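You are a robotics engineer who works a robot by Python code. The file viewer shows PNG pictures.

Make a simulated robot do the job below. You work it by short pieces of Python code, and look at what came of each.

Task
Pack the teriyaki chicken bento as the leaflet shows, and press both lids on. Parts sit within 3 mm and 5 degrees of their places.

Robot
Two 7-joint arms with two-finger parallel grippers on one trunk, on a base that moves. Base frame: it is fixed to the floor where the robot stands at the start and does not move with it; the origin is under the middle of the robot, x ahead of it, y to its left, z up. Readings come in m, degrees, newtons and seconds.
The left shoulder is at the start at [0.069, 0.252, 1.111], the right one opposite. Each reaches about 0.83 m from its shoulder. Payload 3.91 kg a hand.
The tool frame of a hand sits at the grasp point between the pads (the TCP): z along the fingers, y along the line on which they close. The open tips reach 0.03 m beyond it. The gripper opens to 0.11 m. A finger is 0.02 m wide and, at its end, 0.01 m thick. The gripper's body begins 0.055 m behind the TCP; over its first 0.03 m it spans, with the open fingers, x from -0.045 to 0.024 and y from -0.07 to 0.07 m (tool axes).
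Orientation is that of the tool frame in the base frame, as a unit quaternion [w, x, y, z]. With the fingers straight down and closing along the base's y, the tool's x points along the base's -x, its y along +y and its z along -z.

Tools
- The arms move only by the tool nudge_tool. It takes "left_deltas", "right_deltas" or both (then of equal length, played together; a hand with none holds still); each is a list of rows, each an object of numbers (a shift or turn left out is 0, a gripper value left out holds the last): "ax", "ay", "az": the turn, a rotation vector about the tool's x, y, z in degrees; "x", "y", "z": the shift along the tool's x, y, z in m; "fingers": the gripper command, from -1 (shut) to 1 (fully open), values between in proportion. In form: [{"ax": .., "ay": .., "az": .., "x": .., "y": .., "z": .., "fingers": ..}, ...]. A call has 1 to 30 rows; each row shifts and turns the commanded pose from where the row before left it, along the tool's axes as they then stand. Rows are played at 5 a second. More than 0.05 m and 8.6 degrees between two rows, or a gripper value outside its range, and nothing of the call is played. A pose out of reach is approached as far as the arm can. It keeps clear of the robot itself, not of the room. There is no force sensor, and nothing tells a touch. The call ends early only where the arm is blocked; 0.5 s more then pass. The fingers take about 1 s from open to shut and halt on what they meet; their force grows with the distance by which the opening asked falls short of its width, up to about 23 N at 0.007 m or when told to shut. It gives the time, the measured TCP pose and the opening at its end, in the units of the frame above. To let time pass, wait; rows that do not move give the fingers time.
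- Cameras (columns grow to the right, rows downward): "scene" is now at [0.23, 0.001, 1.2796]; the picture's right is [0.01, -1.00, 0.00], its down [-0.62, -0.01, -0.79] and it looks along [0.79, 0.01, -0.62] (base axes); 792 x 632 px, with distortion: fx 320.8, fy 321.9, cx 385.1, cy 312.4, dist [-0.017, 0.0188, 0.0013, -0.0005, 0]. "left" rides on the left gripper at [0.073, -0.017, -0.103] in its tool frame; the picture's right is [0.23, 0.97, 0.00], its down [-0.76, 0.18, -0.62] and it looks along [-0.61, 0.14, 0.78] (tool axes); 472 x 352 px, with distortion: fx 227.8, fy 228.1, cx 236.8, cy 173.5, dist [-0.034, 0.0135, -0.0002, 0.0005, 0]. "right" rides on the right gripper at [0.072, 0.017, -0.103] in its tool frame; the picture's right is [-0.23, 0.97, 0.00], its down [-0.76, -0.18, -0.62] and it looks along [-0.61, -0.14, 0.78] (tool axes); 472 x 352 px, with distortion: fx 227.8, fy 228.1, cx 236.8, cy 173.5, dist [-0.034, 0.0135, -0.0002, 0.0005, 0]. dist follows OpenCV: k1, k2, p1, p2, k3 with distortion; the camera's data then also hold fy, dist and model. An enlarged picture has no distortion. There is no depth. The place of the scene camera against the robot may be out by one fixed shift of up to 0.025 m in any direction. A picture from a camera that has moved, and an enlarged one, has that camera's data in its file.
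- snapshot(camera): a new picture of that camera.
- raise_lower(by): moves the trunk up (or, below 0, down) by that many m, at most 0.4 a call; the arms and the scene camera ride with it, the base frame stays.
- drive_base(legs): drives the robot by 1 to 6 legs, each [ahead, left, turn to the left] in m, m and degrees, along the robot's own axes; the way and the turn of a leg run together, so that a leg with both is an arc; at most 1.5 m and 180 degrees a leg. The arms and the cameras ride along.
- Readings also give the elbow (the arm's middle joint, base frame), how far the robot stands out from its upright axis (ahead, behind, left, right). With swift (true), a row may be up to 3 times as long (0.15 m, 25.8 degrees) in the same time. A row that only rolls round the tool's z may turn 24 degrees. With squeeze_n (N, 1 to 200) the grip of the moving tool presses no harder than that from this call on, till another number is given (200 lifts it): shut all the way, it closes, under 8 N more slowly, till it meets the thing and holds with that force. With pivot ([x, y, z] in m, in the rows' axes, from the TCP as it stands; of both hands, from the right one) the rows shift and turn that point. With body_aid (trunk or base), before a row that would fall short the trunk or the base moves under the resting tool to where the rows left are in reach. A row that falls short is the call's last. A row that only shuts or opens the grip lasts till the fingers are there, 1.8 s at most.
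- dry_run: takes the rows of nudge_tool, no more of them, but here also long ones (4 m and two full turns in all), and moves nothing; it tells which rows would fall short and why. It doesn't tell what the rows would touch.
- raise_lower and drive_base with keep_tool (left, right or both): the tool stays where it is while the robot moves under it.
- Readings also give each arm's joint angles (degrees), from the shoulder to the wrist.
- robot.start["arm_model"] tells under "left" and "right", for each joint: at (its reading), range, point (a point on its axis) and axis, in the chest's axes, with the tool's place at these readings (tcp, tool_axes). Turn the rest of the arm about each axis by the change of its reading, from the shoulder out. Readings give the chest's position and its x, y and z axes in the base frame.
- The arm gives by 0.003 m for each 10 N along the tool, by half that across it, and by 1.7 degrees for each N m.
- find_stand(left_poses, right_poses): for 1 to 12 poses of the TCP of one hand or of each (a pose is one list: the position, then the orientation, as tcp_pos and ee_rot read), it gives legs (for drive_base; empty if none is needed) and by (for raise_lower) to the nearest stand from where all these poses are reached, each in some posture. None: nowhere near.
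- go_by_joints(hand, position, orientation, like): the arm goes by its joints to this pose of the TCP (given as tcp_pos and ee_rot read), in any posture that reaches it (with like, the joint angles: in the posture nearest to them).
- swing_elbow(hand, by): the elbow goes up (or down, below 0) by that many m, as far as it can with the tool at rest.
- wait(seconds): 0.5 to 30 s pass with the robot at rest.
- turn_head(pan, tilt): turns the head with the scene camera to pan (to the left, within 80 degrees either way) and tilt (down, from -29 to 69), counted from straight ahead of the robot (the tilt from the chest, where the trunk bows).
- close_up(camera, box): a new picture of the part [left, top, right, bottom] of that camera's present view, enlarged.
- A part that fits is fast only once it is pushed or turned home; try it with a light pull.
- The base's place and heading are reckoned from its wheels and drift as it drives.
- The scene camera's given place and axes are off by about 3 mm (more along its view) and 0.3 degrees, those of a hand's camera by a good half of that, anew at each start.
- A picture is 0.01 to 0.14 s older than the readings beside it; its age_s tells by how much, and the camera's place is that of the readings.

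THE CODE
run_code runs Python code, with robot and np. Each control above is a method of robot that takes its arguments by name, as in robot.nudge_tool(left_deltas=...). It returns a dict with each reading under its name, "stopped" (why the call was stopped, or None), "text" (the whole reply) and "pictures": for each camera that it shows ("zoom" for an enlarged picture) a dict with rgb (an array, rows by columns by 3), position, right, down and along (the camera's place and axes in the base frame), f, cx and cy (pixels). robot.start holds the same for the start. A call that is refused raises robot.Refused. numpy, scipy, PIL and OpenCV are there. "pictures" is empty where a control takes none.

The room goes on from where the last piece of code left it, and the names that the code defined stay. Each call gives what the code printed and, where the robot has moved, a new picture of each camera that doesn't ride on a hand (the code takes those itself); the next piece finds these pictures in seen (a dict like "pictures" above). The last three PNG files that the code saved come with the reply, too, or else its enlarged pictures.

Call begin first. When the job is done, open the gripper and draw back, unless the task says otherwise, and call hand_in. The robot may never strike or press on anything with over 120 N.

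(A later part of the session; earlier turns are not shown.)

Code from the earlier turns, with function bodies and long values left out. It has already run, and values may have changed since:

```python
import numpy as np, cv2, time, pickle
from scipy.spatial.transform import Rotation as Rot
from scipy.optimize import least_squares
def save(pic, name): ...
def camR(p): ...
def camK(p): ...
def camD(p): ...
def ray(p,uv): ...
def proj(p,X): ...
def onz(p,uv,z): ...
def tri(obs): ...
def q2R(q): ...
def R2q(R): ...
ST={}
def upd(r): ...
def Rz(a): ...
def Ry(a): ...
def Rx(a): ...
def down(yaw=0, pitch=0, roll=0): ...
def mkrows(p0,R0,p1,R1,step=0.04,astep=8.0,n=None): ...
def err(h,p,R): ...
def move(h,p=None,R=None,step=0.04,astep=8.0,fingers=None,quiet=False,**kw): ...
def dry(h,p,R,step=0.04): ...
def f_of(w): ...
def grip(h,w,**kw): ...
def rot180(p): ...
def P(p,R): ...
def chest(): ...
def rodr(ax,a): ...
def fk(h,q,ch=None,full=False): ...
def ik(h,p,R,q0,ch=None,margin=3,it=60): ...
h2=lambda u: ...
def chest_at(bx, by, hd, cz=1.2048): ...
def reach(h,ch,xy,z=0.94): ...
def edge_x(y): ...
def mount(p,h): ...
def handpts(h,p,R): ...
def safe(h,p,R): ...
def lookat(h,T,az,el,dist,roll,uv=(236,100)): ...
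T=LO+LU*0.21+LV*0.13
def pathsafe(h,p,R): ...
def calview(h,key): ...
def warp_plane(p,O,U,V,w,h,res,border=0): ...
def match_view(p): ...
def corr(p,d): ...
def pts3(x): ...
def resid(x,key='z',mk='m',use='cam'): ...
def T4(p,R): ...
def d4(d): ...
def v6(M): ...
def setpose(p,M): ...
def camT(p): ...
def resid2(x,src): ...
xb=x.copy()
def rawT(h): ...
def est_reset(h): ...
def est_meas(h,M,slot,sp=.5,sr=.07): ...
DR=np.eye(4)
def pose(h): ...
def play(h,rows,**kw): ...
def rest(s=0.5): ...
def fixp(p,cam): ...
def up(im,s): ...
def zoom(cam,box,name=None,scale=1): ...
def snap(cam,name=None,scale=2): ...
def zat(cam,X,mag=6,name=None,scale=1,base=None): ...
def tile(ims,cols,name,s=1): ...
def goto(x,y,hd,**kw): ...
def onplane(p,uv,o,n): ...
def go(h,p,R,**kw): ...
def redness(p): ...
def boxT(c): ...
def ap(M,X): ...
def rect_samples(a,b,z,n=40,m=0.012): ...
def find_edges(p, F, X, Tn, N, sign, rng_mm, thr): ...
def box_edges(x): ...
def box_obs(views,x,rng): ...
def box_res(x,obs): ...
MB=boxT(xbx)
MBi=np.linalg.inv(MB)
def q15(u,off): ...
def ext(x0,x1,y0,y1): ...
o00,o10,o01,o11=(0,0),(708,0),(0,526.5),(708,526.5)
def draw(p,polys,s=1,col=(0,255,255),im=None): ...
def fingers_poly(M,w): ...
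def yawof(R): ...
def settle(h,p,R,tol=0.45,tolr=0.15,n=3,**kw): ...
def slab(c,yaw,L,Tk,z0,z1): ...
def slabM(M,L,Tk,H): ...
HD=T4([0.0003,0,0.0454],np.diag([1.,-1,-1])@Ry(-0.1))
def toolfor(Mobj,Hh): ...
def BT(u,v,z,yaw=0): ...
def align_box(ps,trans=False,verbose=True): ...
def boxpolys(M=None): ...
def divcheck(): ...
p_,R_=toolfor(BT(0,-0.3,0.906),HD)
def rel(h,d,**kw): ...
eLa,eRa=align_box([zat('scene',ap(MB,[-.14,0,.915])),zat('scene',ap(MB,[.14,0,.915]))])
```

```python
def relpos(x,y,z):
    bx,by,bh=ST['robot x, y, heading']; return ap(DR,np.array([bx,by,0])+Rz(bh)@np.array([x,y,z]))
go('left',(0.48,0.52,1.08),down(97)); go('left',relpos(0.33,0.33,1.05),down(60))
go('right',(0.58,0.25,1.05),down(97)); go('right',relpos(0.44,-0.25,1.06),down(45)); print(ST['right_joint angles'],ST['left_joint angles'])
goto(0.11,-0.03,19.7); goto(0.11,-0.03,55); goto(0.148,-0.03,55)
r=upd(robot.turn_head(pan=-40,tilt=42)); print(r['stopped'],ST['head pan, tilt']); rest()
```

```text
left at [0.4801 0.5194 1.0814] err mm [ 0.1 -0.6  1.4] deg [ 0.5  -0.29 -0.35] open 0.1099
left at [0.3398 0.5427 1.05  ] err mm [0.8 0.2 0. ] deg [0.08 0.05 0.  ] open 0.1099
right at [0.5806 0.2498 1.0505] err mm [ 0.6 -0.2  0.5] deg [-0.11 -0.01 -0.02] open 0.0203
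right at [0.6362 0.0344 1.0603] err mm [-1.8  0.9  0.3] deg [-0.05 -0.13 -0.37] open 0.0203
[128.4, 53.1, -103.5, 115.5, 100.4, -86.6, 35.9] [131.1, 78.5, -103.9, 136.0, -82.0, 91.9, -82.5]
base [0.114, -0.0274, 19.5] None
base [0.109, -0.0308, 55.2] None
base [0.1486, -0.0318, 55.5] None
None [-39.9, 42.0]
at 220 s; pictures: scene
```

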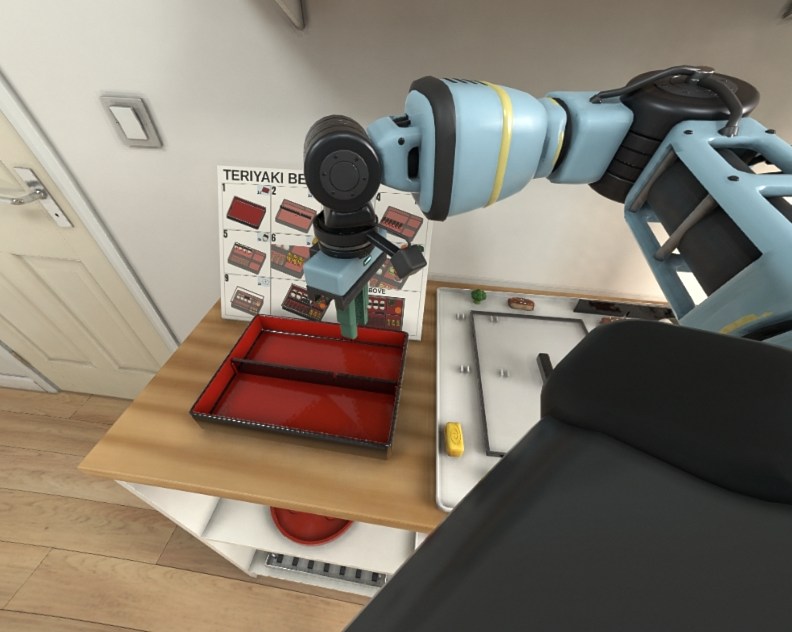

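```python
X3,ln,lo=pts3(xb)
def pnp_leaf(p):
    m=match_view(p)
    f=lambda d:(proj(setpose(p,camT(p)@d4(d)),X3[m[:,0].astype(int)])-m[:,1:]).ravel()
    s=least_squares(f,np.zeros(6),loss='soft_l1',f_scale=0.3,x_scale=0.001)
    return camT(p)@d4(s.x),len(m),np.median(np.abs(s.fun))
def reloc(h='right',keys=((30,35,0,0.28),(10,35,-20,0.27),(20,40,25,0.26),(40,30,10,0.30),(20,30,0,0.30))):
    global DR
    Ds=[];C=MB[:3,3]+[0,0,0.91]
    for key in keys:
        p,R=lookat(h,T,key[0],key[1],key[3],key[2])
        if not pathsafe(h,p,R): print('unsafe',key);continue
        if not go(h,p,R,quiet=True): continue
        rest(); z=zoom(h,[110,5,362,193]); Mtrue,n,r=pnp_leaf(z)
        D=Mtrue@np.linalg.inv(camT(z)); tp=z['tcp'][:3,3]
        rv=Rot.from_matrix(D[:3,:3]).as_rotvec(); Ds.append((tp,ap(D,tp)-tp,rv))
        print(key,n,round(r,2),np.round(Ds[-1][1]*1000,1),np.round(np.degrees(rv),2))
    tp,dp,rv=[np.mean([d[i] for d in Ds],0) for i in range(3)]
    Rr=Rz(np.degrees(rv[2])); D=T4(tp+dp*[1,1,0]-Rr@tp,Rr); DR=D@DR
    print('mean',np.round(dp*1000,2),np.round(np.degrees(rv),3),'DR',v6(DR))
grip('right',0.11); reloc()
```

```text
(30, 35, 0, 0.28) 120 0.04 [-4.4  5.9 -0.5] [ 0.04 -0.11  0.7 ]
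(10, 35, -20, 0.27) 111 0.04 [-4.3  5.8 -0.1] [ 0.01 -0.02  0.67]
(20, 40, 25, 0.26) 108 0.04 [-4.4  6.4 -0.5] [-0.05 -0.06  0.73]
(40, 30, 10, 0.3) 142 0.05 [-3.6  6.  -0.5] [-0.01 -0.02  0.66]
(20, 30, 0, 0.3) 138 0.05 [-4.8  5.4  0.1] [ 0.06 -0.02  0.74]
mean [-4.29  5.9  -0.3 ] [ 0.01  -0.046  0.701] DR [-0.0008 -0.0023  0.      0.      0.      0.0122]
at 230 s; pictures: scene, 500_zoom.png, 504_zoom.png, 508_zoom.png
```

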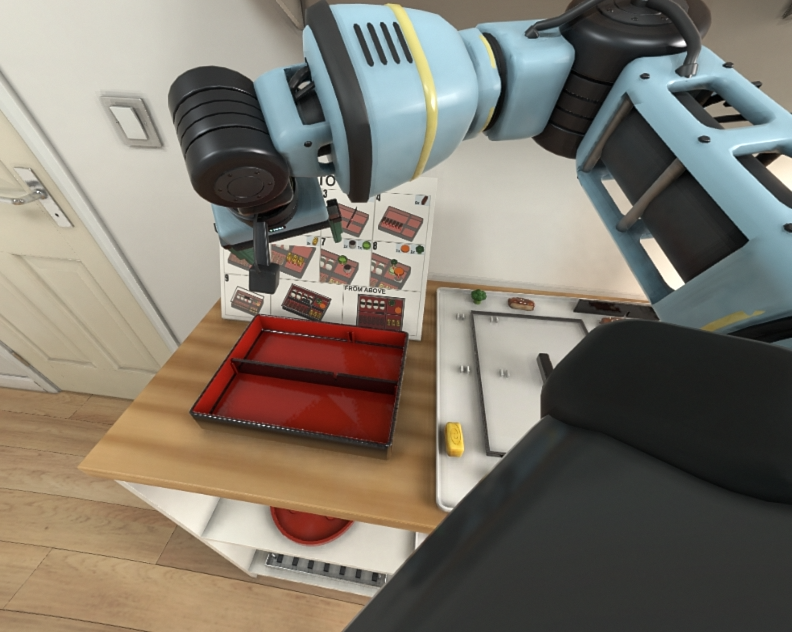

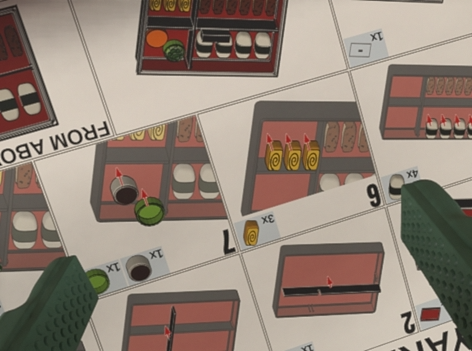

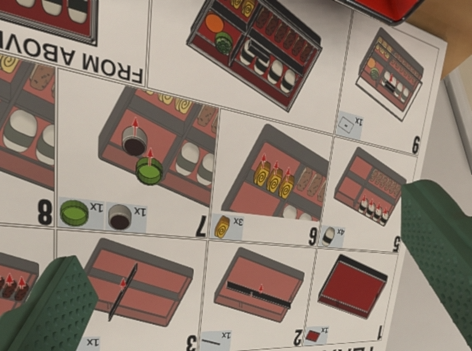

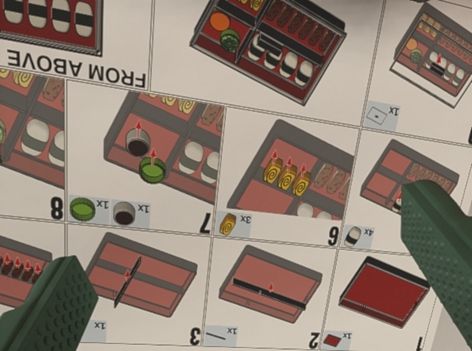

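```python
def shelf_gap(e):
    # distance of a point to the shelf (front edge x=0.685-0.1355*y, underside z=1.425)
    dx=max(0,(0.685-0.1355*e[1]-e[0])*0.99); dz=max(0,1.425-e[2]); return np.hypot(dx,dz)
def elb(h='right'):
    e=ap(DR,ST[h+'_elbow']); print('  elbow',np.round(e,3),'shelf gap',round(shelf_gap(e),3),ST[h+'_joint angles']); return shelf_gap(e)
elb()
go('right',(0.60,0.15,1.03),down(20)); elb()
go('right',(0.70,-0.05,1.01),down(8)); elb()
go('right',(0.78,-0.18,1.00),down(8)); elb()
save(snap('right')['rgb'],'a.png')
```

```text
elbow [ 0.676 -0.018  1.313] shelf gap 0.113 [135.5, 37.2, -107.2, 110.7, 70.6, -92.6, 92.7]
right at [0.6003 0.1483 1.0315] err mm [ 0.3 -1.7  1.5] deg [-0.03  0.19 -0.15] open 0.1099
  elbow [ 0.714 -0.139  1.241] shelf gap 0.184 [124.8, 60.3, -104.2, 122.9, 96.0, -85.2, 97.3]
right at [ 0.7002 -0.0488  1.0093] err mm [ 0.2  1.2 -0.7] deg [ 0.01 -0.1   0.03] open 0.1099
  elbow [ 0.638 -0.351  1.177] shelf gap 0.265 [125.5, 102.0, -101.5, 130.0, 89.6, -94.2, 76.0]
right at [ 0.7813 -0.18    0.9988] err mm [ 1.3  0.  -1.2] deg [0.1  0.01 0.03] open 0.1099
  elbow [ 0.576 -0.406  1.158] shelf gap 0.313 [123.1, 117.3, -96.8, 114.3, 86.7, -95.6, 44.9]
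at 235 s; pictures: scene, a.png
```

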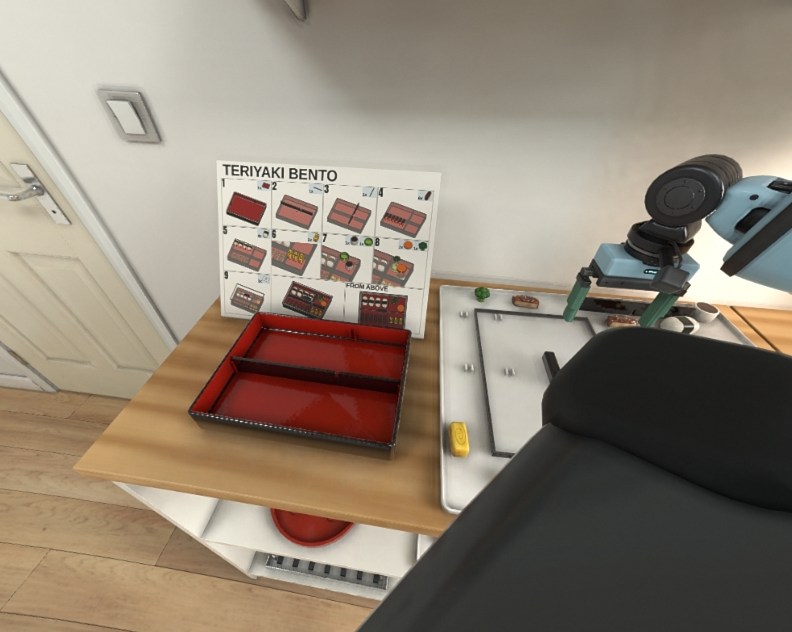

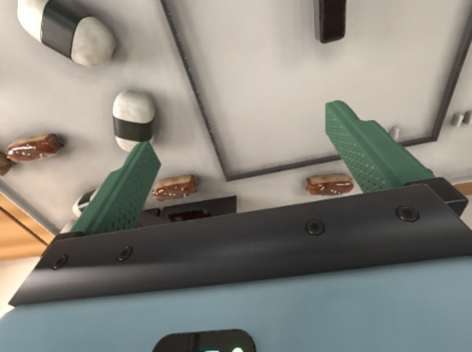

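```python
SD=[]
for p_,yaw in(((0.875,-0.20,1.0),5),((0.88,-0.28,1.0),5),((0.885,-0.345,1.0),-15)):
    go('right',p_,down(yaw)); rest(); SD.append((snap('right'),zoom('right',[130,30,350,194]),zat('right',[0.915,-0.185,0.90]),zat('right',[0.93,-0.385,0.90]),zat('right',[0.92,-0.285,0.90])))
elb()
tile([SD[0][1],SD[1][1],SD[2][1],SD[1][0]],2,'a.png',1.5)
```

```text
right at [ 0.8753 -0.1994  0.9996] err mm [ 0.3  0.6 -0.4] deg [-0.    0.09  0.04] open 0.1099
right at [ 0.8797 -0.2807  1.0001] err mm [-0.3 -0.7  0.1] deg [0.   0.   0.04] open 0.1099
right at [ 0.8833 -0.3449  0.9999] err mm [-1.7  0.1 -0.1] deg [0.21 0.16 0.06] open 0.1099
  elbow [ 0.584 -0.399  1.171] shelf gap 0.297 [122.2, 115.0, -95.3, 75.7, 83.7, -94.3, 31.3]
at 240 s; pictures: scene, a.png
```

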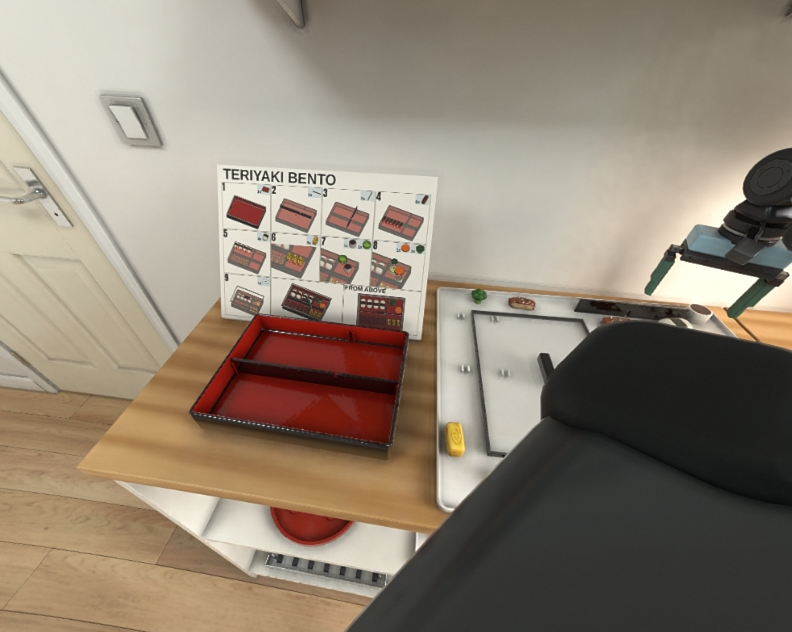

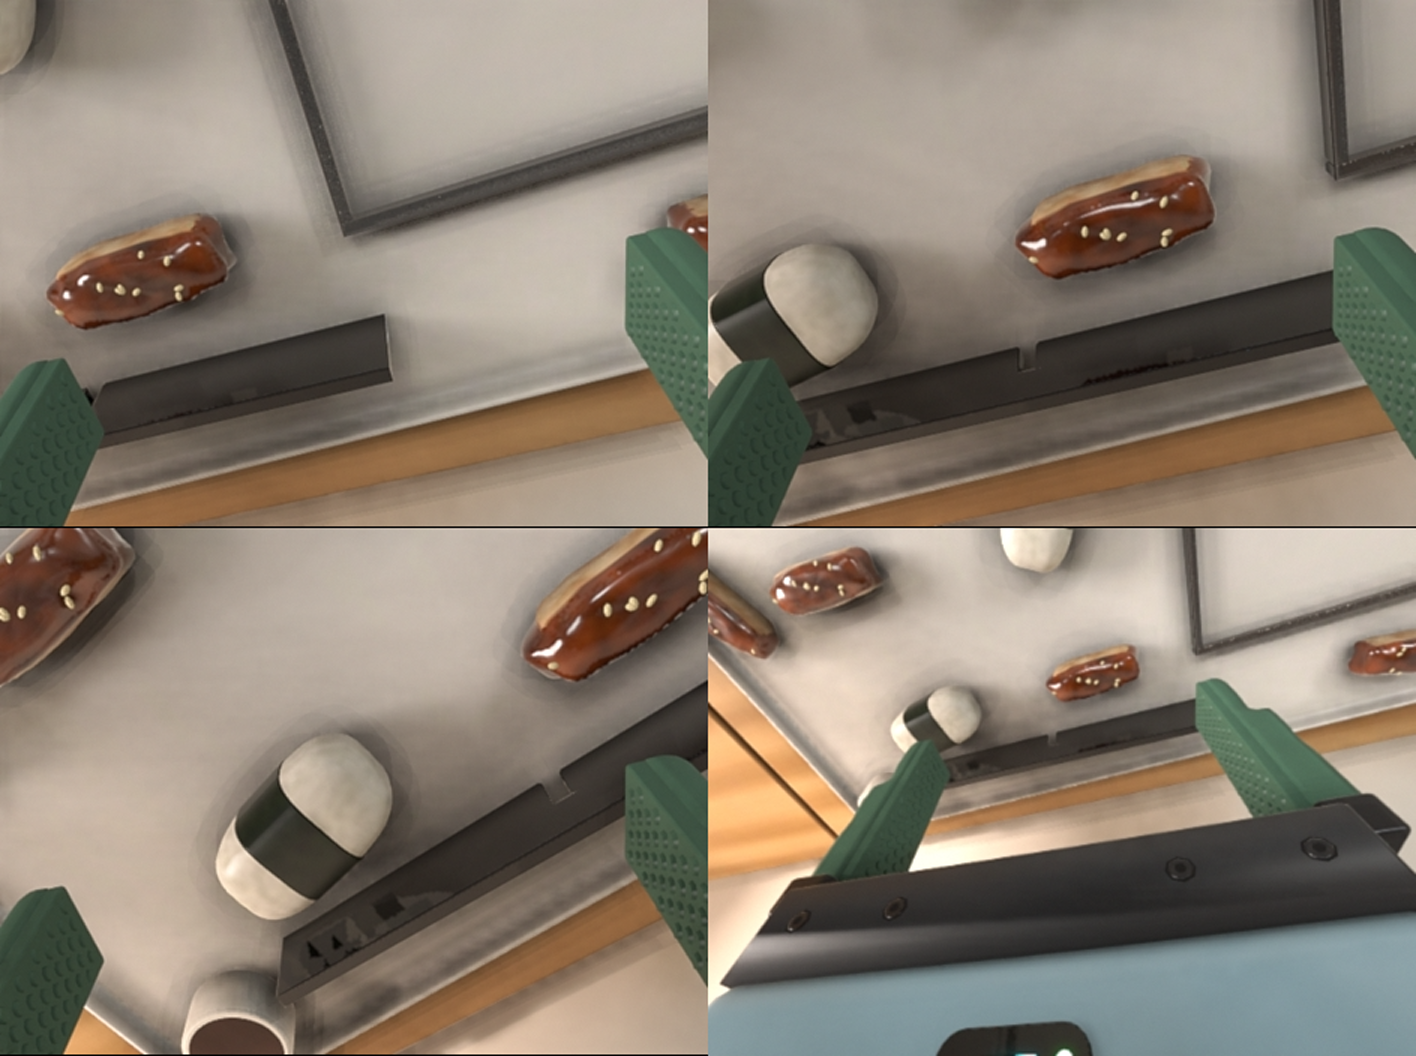

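```python
tile([SD[0][2],SD[2][3],SD[1][4],SD[2][4]],2,'a.png',1.5)
```

```text
at 240 s; pictures: a.png
```

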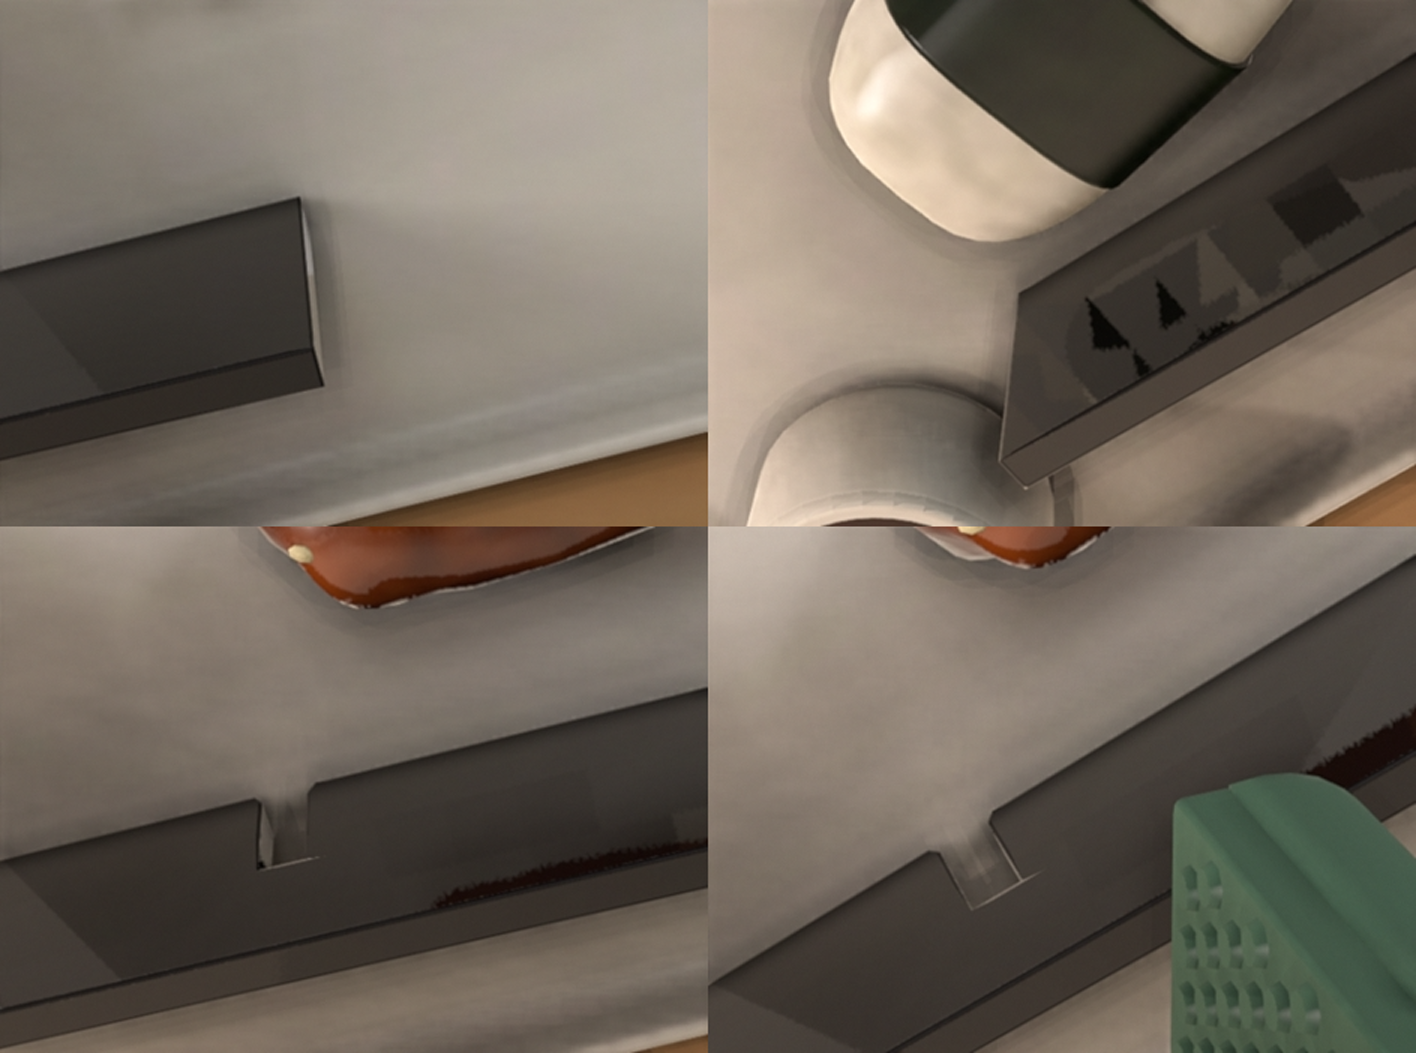

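```python
ZT=0.8858
a1=onz(SD[0][2],[q15((312,348),o00),q15((324,386),o00)],0.9192); a0=onz(SD[0][2],q15((300,197),o00),ZT)
b1=onz(SD[2][3],[q15((1001,462),o10),q15((1025,488),o10)],0.9192); b0=onz(SD[2][3],q15((1019,294),o10),ZT)
n1=onz(SD[1][4],[q15((255,799),o01),q15((315,784),o01)],ZT); n2=onz(SD[2][4],[q15((932,851),o11),q15((995,811),o11)],ZT)
print(a1,a0,b1,b0,n1.mean(0),n2.mean(0))
print(tri([(SD[1][4],q15((255,799),o01)),(SD[2][4],q15((932,851),o11))]))
sc_=(a1.mean(0)+b1.mean(0))/2; dv=a1.mean(0)-b1.mean(0); syaw=np.degrees(np.arctan2(dv[1],dv[0])); print(sc_,syaw,np.linalg.norm(dv))
grip('right',0.024)
go('right',(0.88,-0.29,1.0),down(syaw)); go('right',(sc_[0],sc_[1],0.965),down(syaw)); settle('right',(sc_[0],sc_[1],0.965),down(syaw),tolr=0.3,n=2); elb()
z1=zoom('right',[150,5,350,195]); save(draw(z1,slab(sc_,syaw,.207,.0046,.8858,.9192),2),'a.png')
```

```text
[[ 0.9138 -0.1907  0.9192]
 [ 0.9185 -0.1899  0.9192]] [ 0.9136 -0.1904  0.8858] [[ 0.9398 -0.3974  0.9192]
 [ 0.9444 -0.397   0.9192]] [ 0.9395 -0.3973  0.8858] [ 0.9267 -0.2943  0.8858] [ 0.9264 -0.2941  0.8858]
(array([ 0.9266, -0.2979,  0.8866]), array([0.0001, 0.0001]))
[ 0.9291 -0.2937  0.9192] 97.15287367500108 0.20854979238457405
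right at [ 0.8809 -0.2897  0.9995] err mm [ 0.9  0.3 -0.5] deg [-0.2  -0.08 -0.18] open 0.024
right at [ 0.929  -0.2939  0.9646] err mm [-0.2 -0.2 -0.4] deg [-0.05 -0.06 -0.09] open 0.024
  settled right [ 0.9289 -0.2935  0.965 ] [-0.2  0.3  0. ] [ 0.3  -0.03 -0.13] open 0.024
  elbow [ 0.627 -0.361  1.182] shelf gap 0.265 [116.7, 104.1, -101.0, 66.2, 90.9, -84.8, -79.0]
at 249 s; pictures: scene, a.png
```

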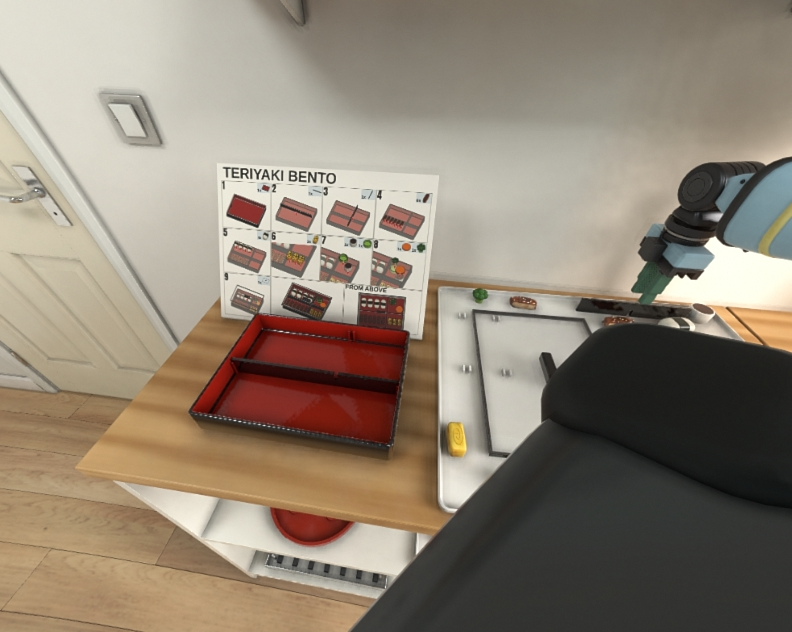

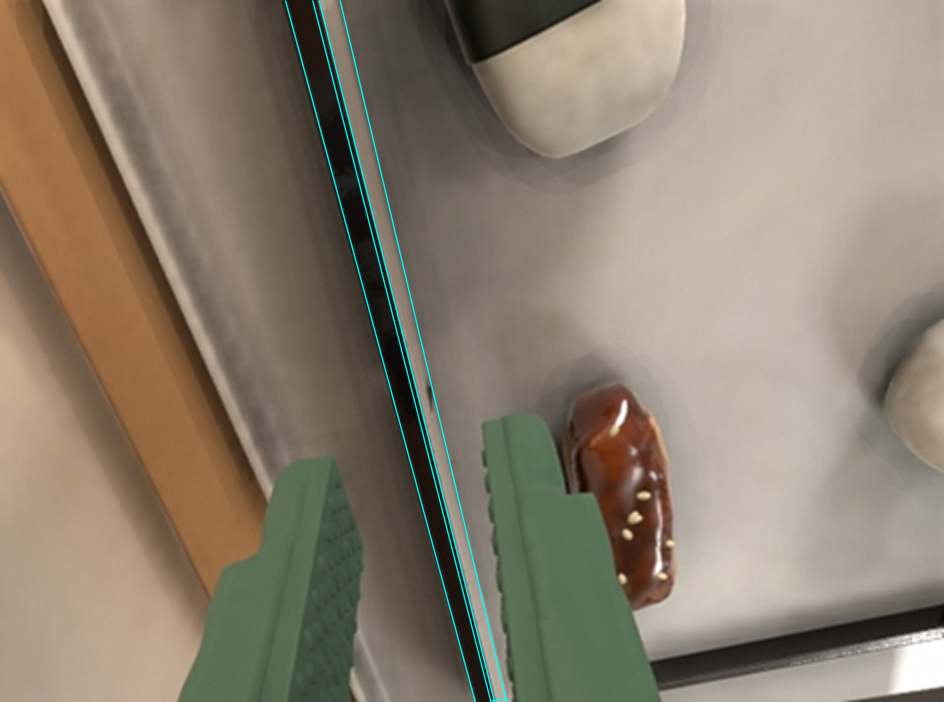

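```python
MS=T4([sc_[0],sc_[1],ZT],Rz(syaw)); print('chicken edge',ap(np.linalg.inv(MS),onz(SD[1][4],[q15((355,606),o01),q15((640,531),o01)],0.90)))
grip('right',0.015)
gp=ap(MS,[0.019,0,0]); Rg=down(syaw)
settle('right',(gp[0],gp[1],0.957),Rg,tolr=0.3,n=2)
move('right',(gp[0],gp[1],0.932),Rg,step=0.008); settle('right',(gp[0],gp[1],0.932),Rg,tolr=0.3,n=1)
print(grip('right',0.0,squeeze_n=20)); rest(); g0=zoom('right',[150,5,350,195])
HS=np.linalg.inv(g0['tcp'])@MS; print(HS)
rel('right',[0,0,0.012],step=0.006); rel('right',[0,0,0.06],step=0.02); rest(); g1=zoom('right',[150,5,350,195]); print(ST['right_opening'])
notch=lambda M:[ap(M,[(-.003,.0023,0),(-.003,.0023,.0167),(.003,.0023,.0167),(.003,.0023,0)])]
tile([draw(g,slabM(g['tcp']@HS,.2075,.0046,.0334)+notch(g['tcp']@HS),1.5) for g in(g0,g1)],2,'a.png')
```

```text
chicken edge [[0.0157 0.0294 0.0142]
 [0.0461 0.0296 0.0142]]
  settled right [ 0.9271 -0.2747  0.9568] [ 0.3  0.2 -0.2] [-0.23 -0.14  0.38] open 0.0149
right at [ 0.9267 -0.2753  0.9319] err mm [-0.1 -0.4 -0.1] deg [ 0.09  0.04 -0.05] open 0.0149
  settled right [ 0.9263 -0.275   0.932 ] [-0.5 -0.1  0. ] [-0.13 -0.08 -0.09] open 0.0149
0.0043
[[-1.      0.0014  0.0032  0.0187]
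 [ 0.0014  1.     -0.0013 -0.0003]
 [-0.0032 -0.0013 -1.      0.0463]
 [ 0.      0.      0.      1.    ]]
right at [ 0.9263 -0.275   0.9441] err mm [-0.1  0.   0.1] deg [0.   0.02 0.02] open 0.0043
right at [ 0.9264 -0.275   1.004 ] err mm [ 0.   0.  -0.2] deg [0.   0.04 0.05] open 0.0043
0.0043
at 260 s; pictures: scene, a.png
```

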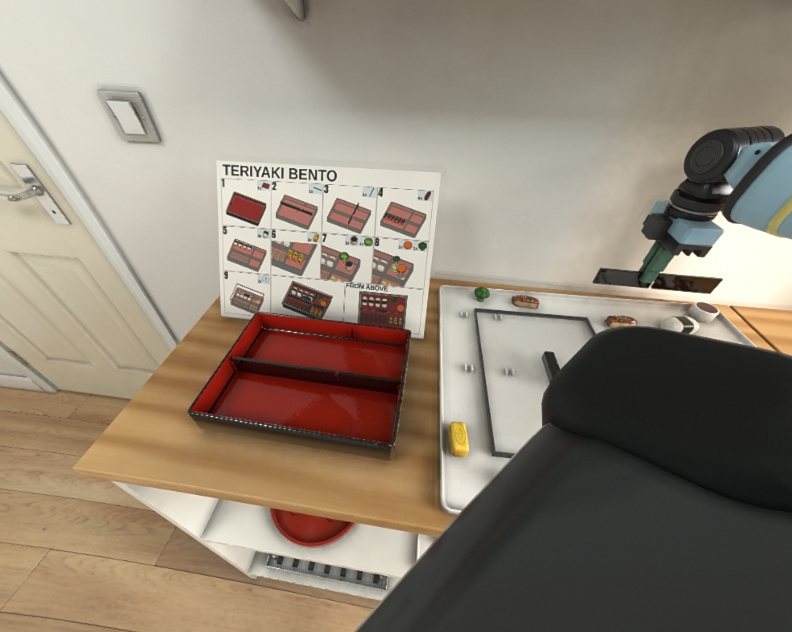

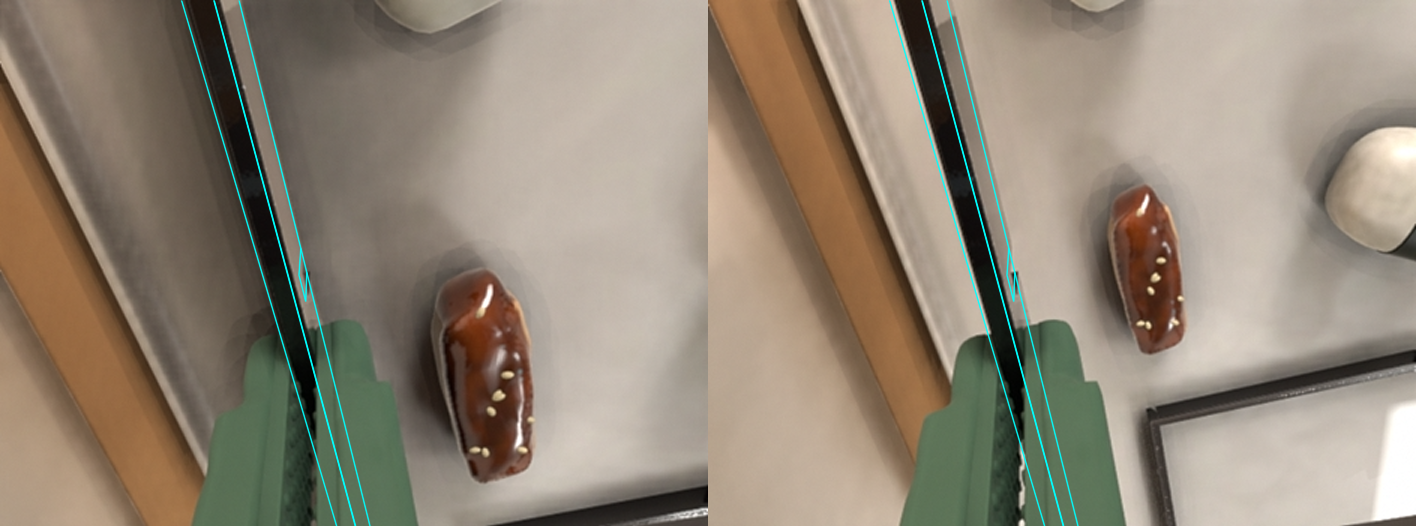

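```python
HS=T4([0.0187,0,0.0463],np.diag([-1.,1,-1])@Ry(-0.15)); print(HS)
go('right',(0.78,-0.16,1.01),down(97),step=0.03); go('right',(0.69,-0.02,1.01),down(6.58),step=0.03,astep=6); go('right',(0.635,0.10,1.01),down(6.58),step=0.03)
p_,R_=toolfor(BT(39.7,0,0.955,90),HS); go('right',p_,R_,step=0.03)
p_,R_=toolfor(BT(39.7,0,0.935,90),HS); go('right',p_,R_,step=0.01); settle('right',p_,R_,tolr=0.2); elb()
hz=[zoom('right',[100,0,336,176]),zoom('right',[190,60,308,148])]
sa=zat('scene',ap(MB,[.04,0,.925]),4)
ldm=slabM(BT(0,-0.2,.888),.287,.0046,.0334); Mo=T4(*pose('right'))@HS
tile([draw(p,boxpolys()+ldm+slabM(Mo,.2075,.0046,.0334),1.5) for p in hz],2,'a.png'); save(sa,'b.png')
```

```text
[[-1.      0.      0.0026  0.0187]
 [ 0.      1.      0.      0.    ]
 [-0.0026  0.     -1.      0.0463]
 [ 0.      0.      0.      1.    ]]
right at [ 0.7799 -0.1594  1.0106] err mm [-0.1  0.6  0.6] deg [0.12 0.14 0.15] open 0.0043
right at [ 0.6901 -0.0202  1.0106] err mm [ 0.1 -0.2  0.6] deg [ 0.29  0.02 -0.03] open 0.0043
right at [0.6349 0.0999 1.0083] err mm [-0.1 -0.1 -1.7] deg [-0.09 -0.1   0.16] open 0.0043
right at [0.6095 0.2321 1.0018] err mm [-0.8 -0.1  0.6] deg [-0.08 -0.23  0.16] open 0.0043
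right at [0.6104 0.232  0.9804] err mm [ 0.1 -0.2 -0.8] deg [-0.24  0.29 -0.49] open 0.0043
  settled right [0.6099 0.2322 0.9812] [-0.4 -0.  -0. ] [0.09 0.22 0.11] open 0.0043
  elbow [ 0.712 -0.057  1.197] shelf gap 0.228 [111.3, 47.9, -95.5, 106.6, 89.5, -85.1, 107.8]
at 273 s; pictures: scene, a.png, b.png
```

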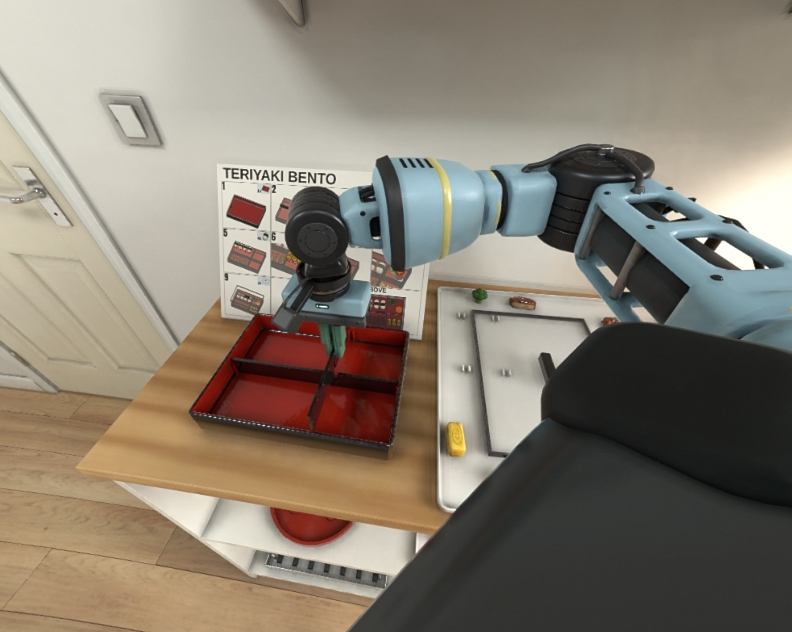

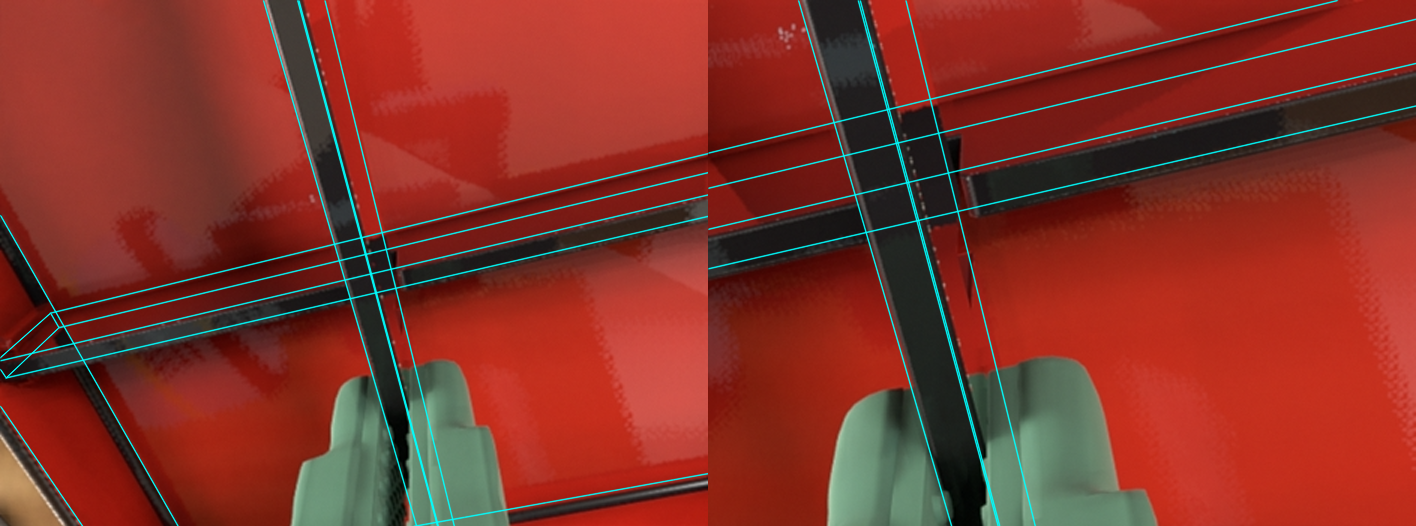

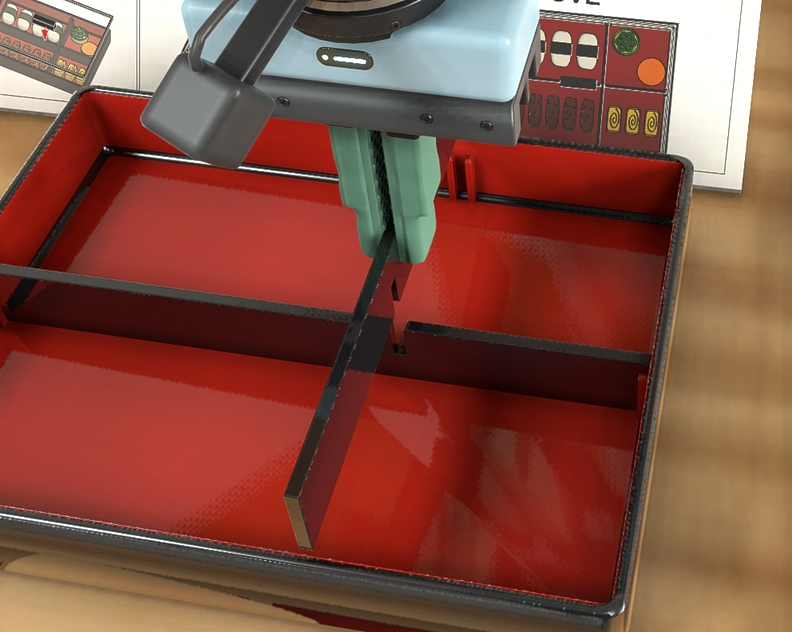

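```python
print('notch left edge',ap(MBi,onz(hz[1],[q15((968,176),o10),q15((975,215),o10)],0.9214))*1000, 'held',ap(MBi@Mo,[(-.1037,0,0),(0,0,0),(.1037,0,0)])*1000)
p_,R_=toolfor(BT(39.7,0.3,0.935,90),HS); move('right',p_,pose('right')[1])
rel('right',[0,0,-0.0115],step=0.003); rest()
def sdcheck():
    h1=zoom('right',[190,60,308,148]); Mo=T4(*pose('right'))@HS; print(ap(MBi@Mo,[(-.1037,0,0),(0,0,0),(.1037,0,0)])*1000)
    s1=zat('scene',ap(MB,[.04,-.06,.925]),6); s2=zat('scene',ap(MB,[.04,.05,.925]),6)
    save(draw(h1,ldm+slabM(Mo,.2075,.0046,.0334),1.5),'a.png'); tile([s1,s2],2,'b.png')
sdcheck()
```

```text
notch left edge [[ 36.5187  -1.5903 921.4   ]
 [ 36.7702   3.0422 921.4   ]] held [[  39.8377 -104.2888  935.3938]
 [  39.6462   -0.5897  935.0231]
 [  39.4548  103.1095  934.6525]]
right at [0.6104 0.2322 0.9815] err mm [-0.2 -0.   0.3] deg [ 0.01 -0.    0.02] open 0.0043
right at [0.6103 0.2323 0.9702] err mm [-0.   0.1  0.2] deg [0.09 0.68 0.07] open 0.0043
[[  39.735  -104.269   925.6321]
 [  39.3896   -0.5774  924.3564]
 [  39.0441  103.1141  923.0806]]
at 275 s; pictures: scene, a.png, b.png
```

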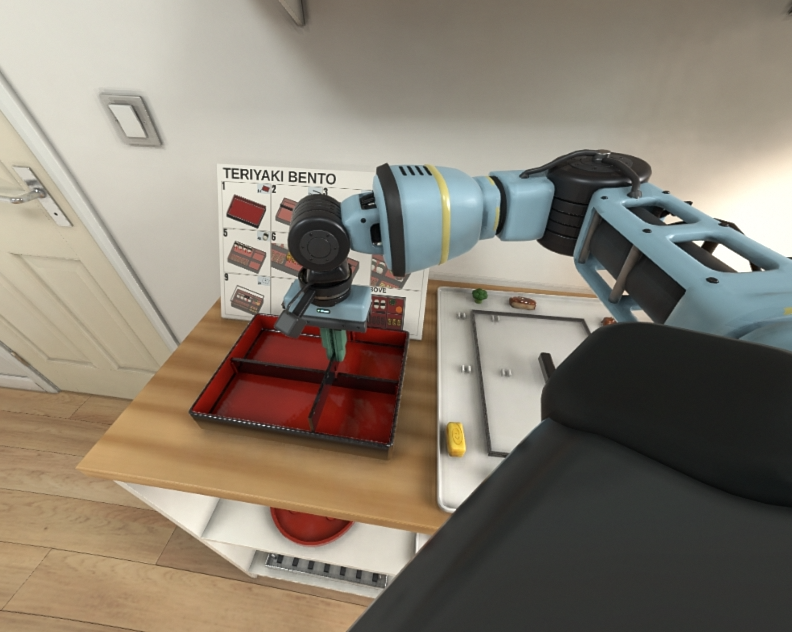

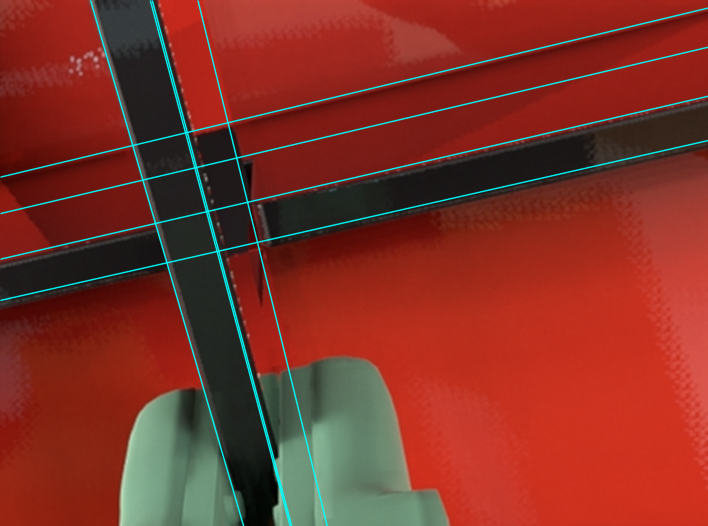

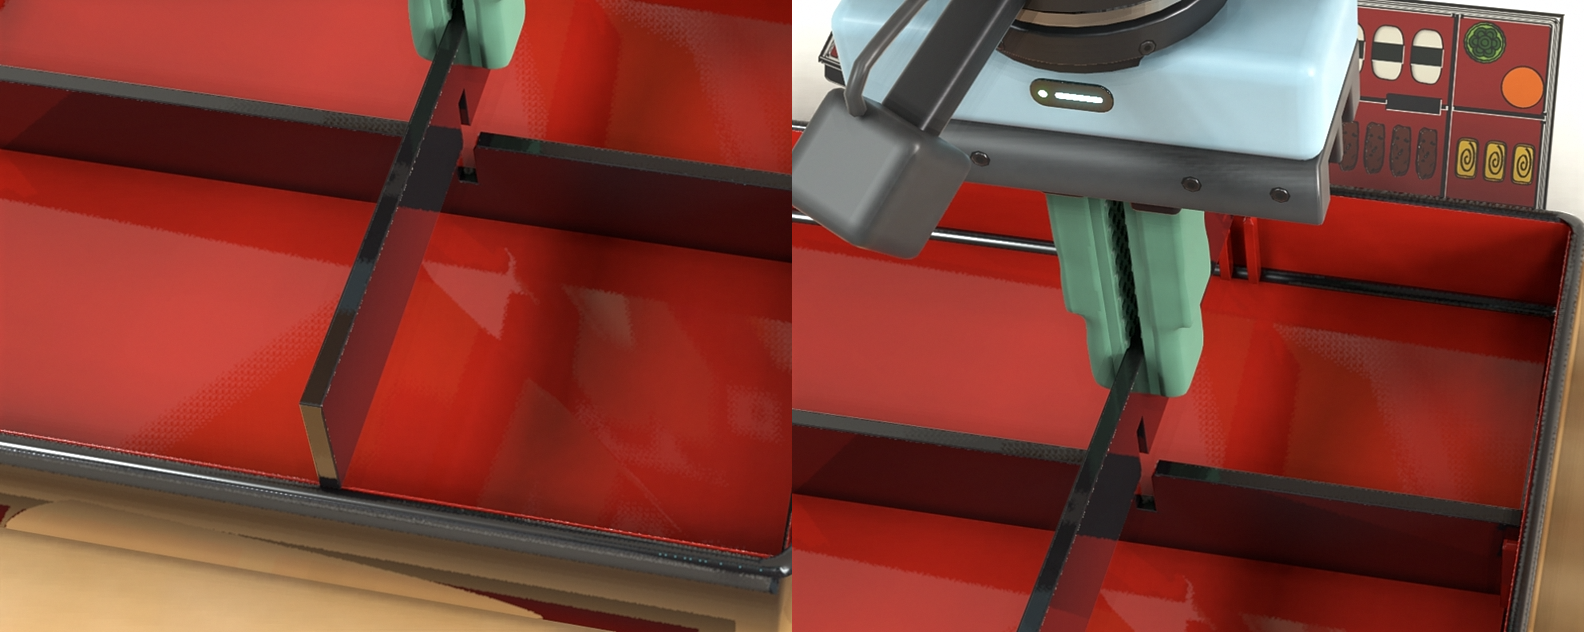

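```python
def bdir(u,v,z=0): return MB[:3,:3]@np.array([u,v,z])/1000
rel('right',bdir(0.2,1.3,0.0)); rest(); sdcheck(); print(ST['right_ee_rot'],err('right',p_,R_))
```

```text
right at [0.6113 0.2323 0.9703] err mm [-0.2 -0.1 -0.1] deg [ 0.01  0.04 -0.03] open 0.0043
[[  39.9824 -103.473   925.7944]
 [  39.7225    0.2174  924.4047]
 [  39.4625  103.9077  923.015 ]]
[-0.009, -0.052, 0.999, 0.001] (array([  0.5498,  -0.0898, -10.852 ]), array([0.1306, 0.7883, 0.1422]))
at 277 s; pictures: scene, a.png, b.png
```

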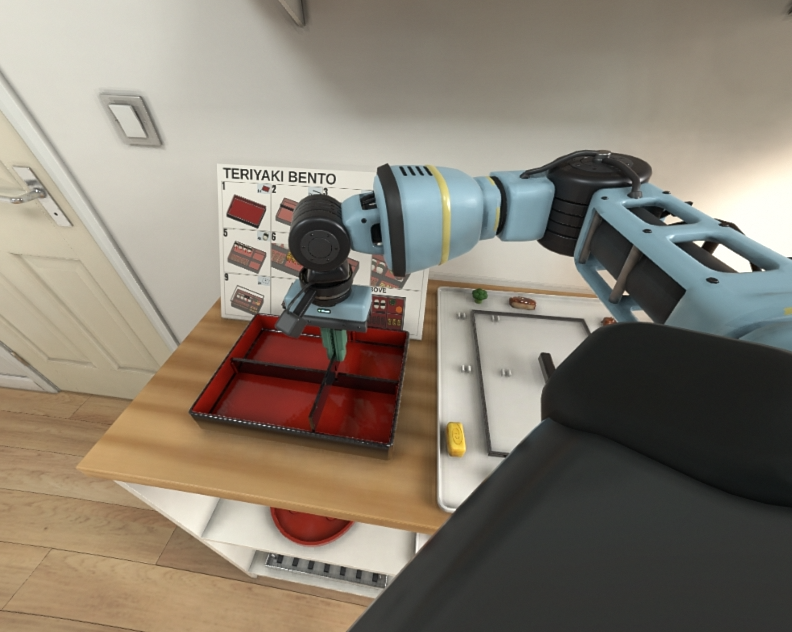

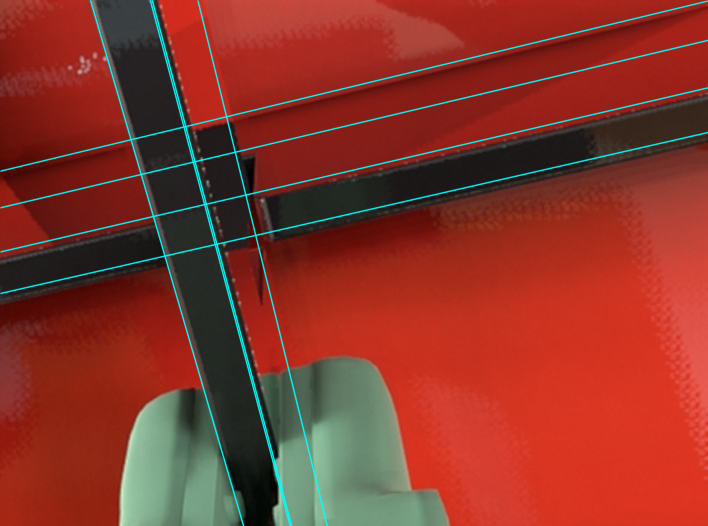

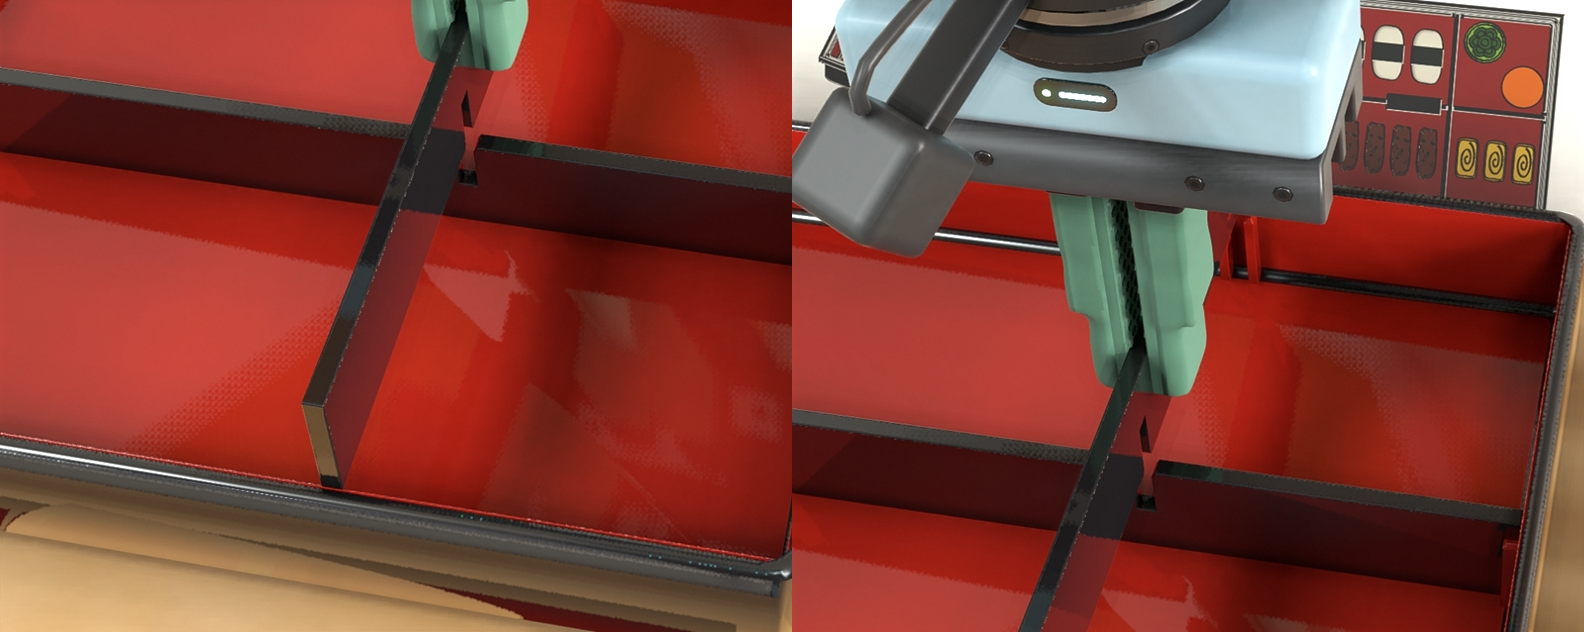

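```python
p_,R_=toolfor(BT(39.7,0.6,0.9245,90),HS); move('right',p_,R_); rest(); snap('right')
def sdcheck():
    h1=zoom('right',[190,60,308,148]); Mo=T4(*pose('right'))@HS; print(ap(MBi@Mo,[(-.1037,0,0),(0,0,0),(.1037,0,0)])*1000)
    s=align_box([zat('scene',ap(MB,[.04,-.06,.925]),6),zat('scene',ap(MB,[.04,.05,.925]),6),zat('scene',ap(MB,[-.11,0,.925]),6)])
    save(draw(h1,ldm+slabM(Mo,.2075,.0046,.0334),1.5),'a.png'); tile([draw(x,slabM(Mo,.2075,.0046,.0334)+notch(Mo@T4([0,-.0046,0],np.eye(3)))) for x in s[:2]],2,'b.png')
sdcheck()
```

```text
right at [0.6108 0.2323 0.9706] err mm [-0.1  0.  -0.1] deg [-0.02 -0.01  0.03] open 0.0043
[[  39.9056 -103.2005  924.2915]
 [  39.769     0.4994  924.2973]
 [  39.6324  104.1993  924.3031]]
align [0.1 0.1 0.1] [ 0.05 -0.05 -0.01] 185 0.21
at 278 s; pictures: scene, a.png, b.png
```

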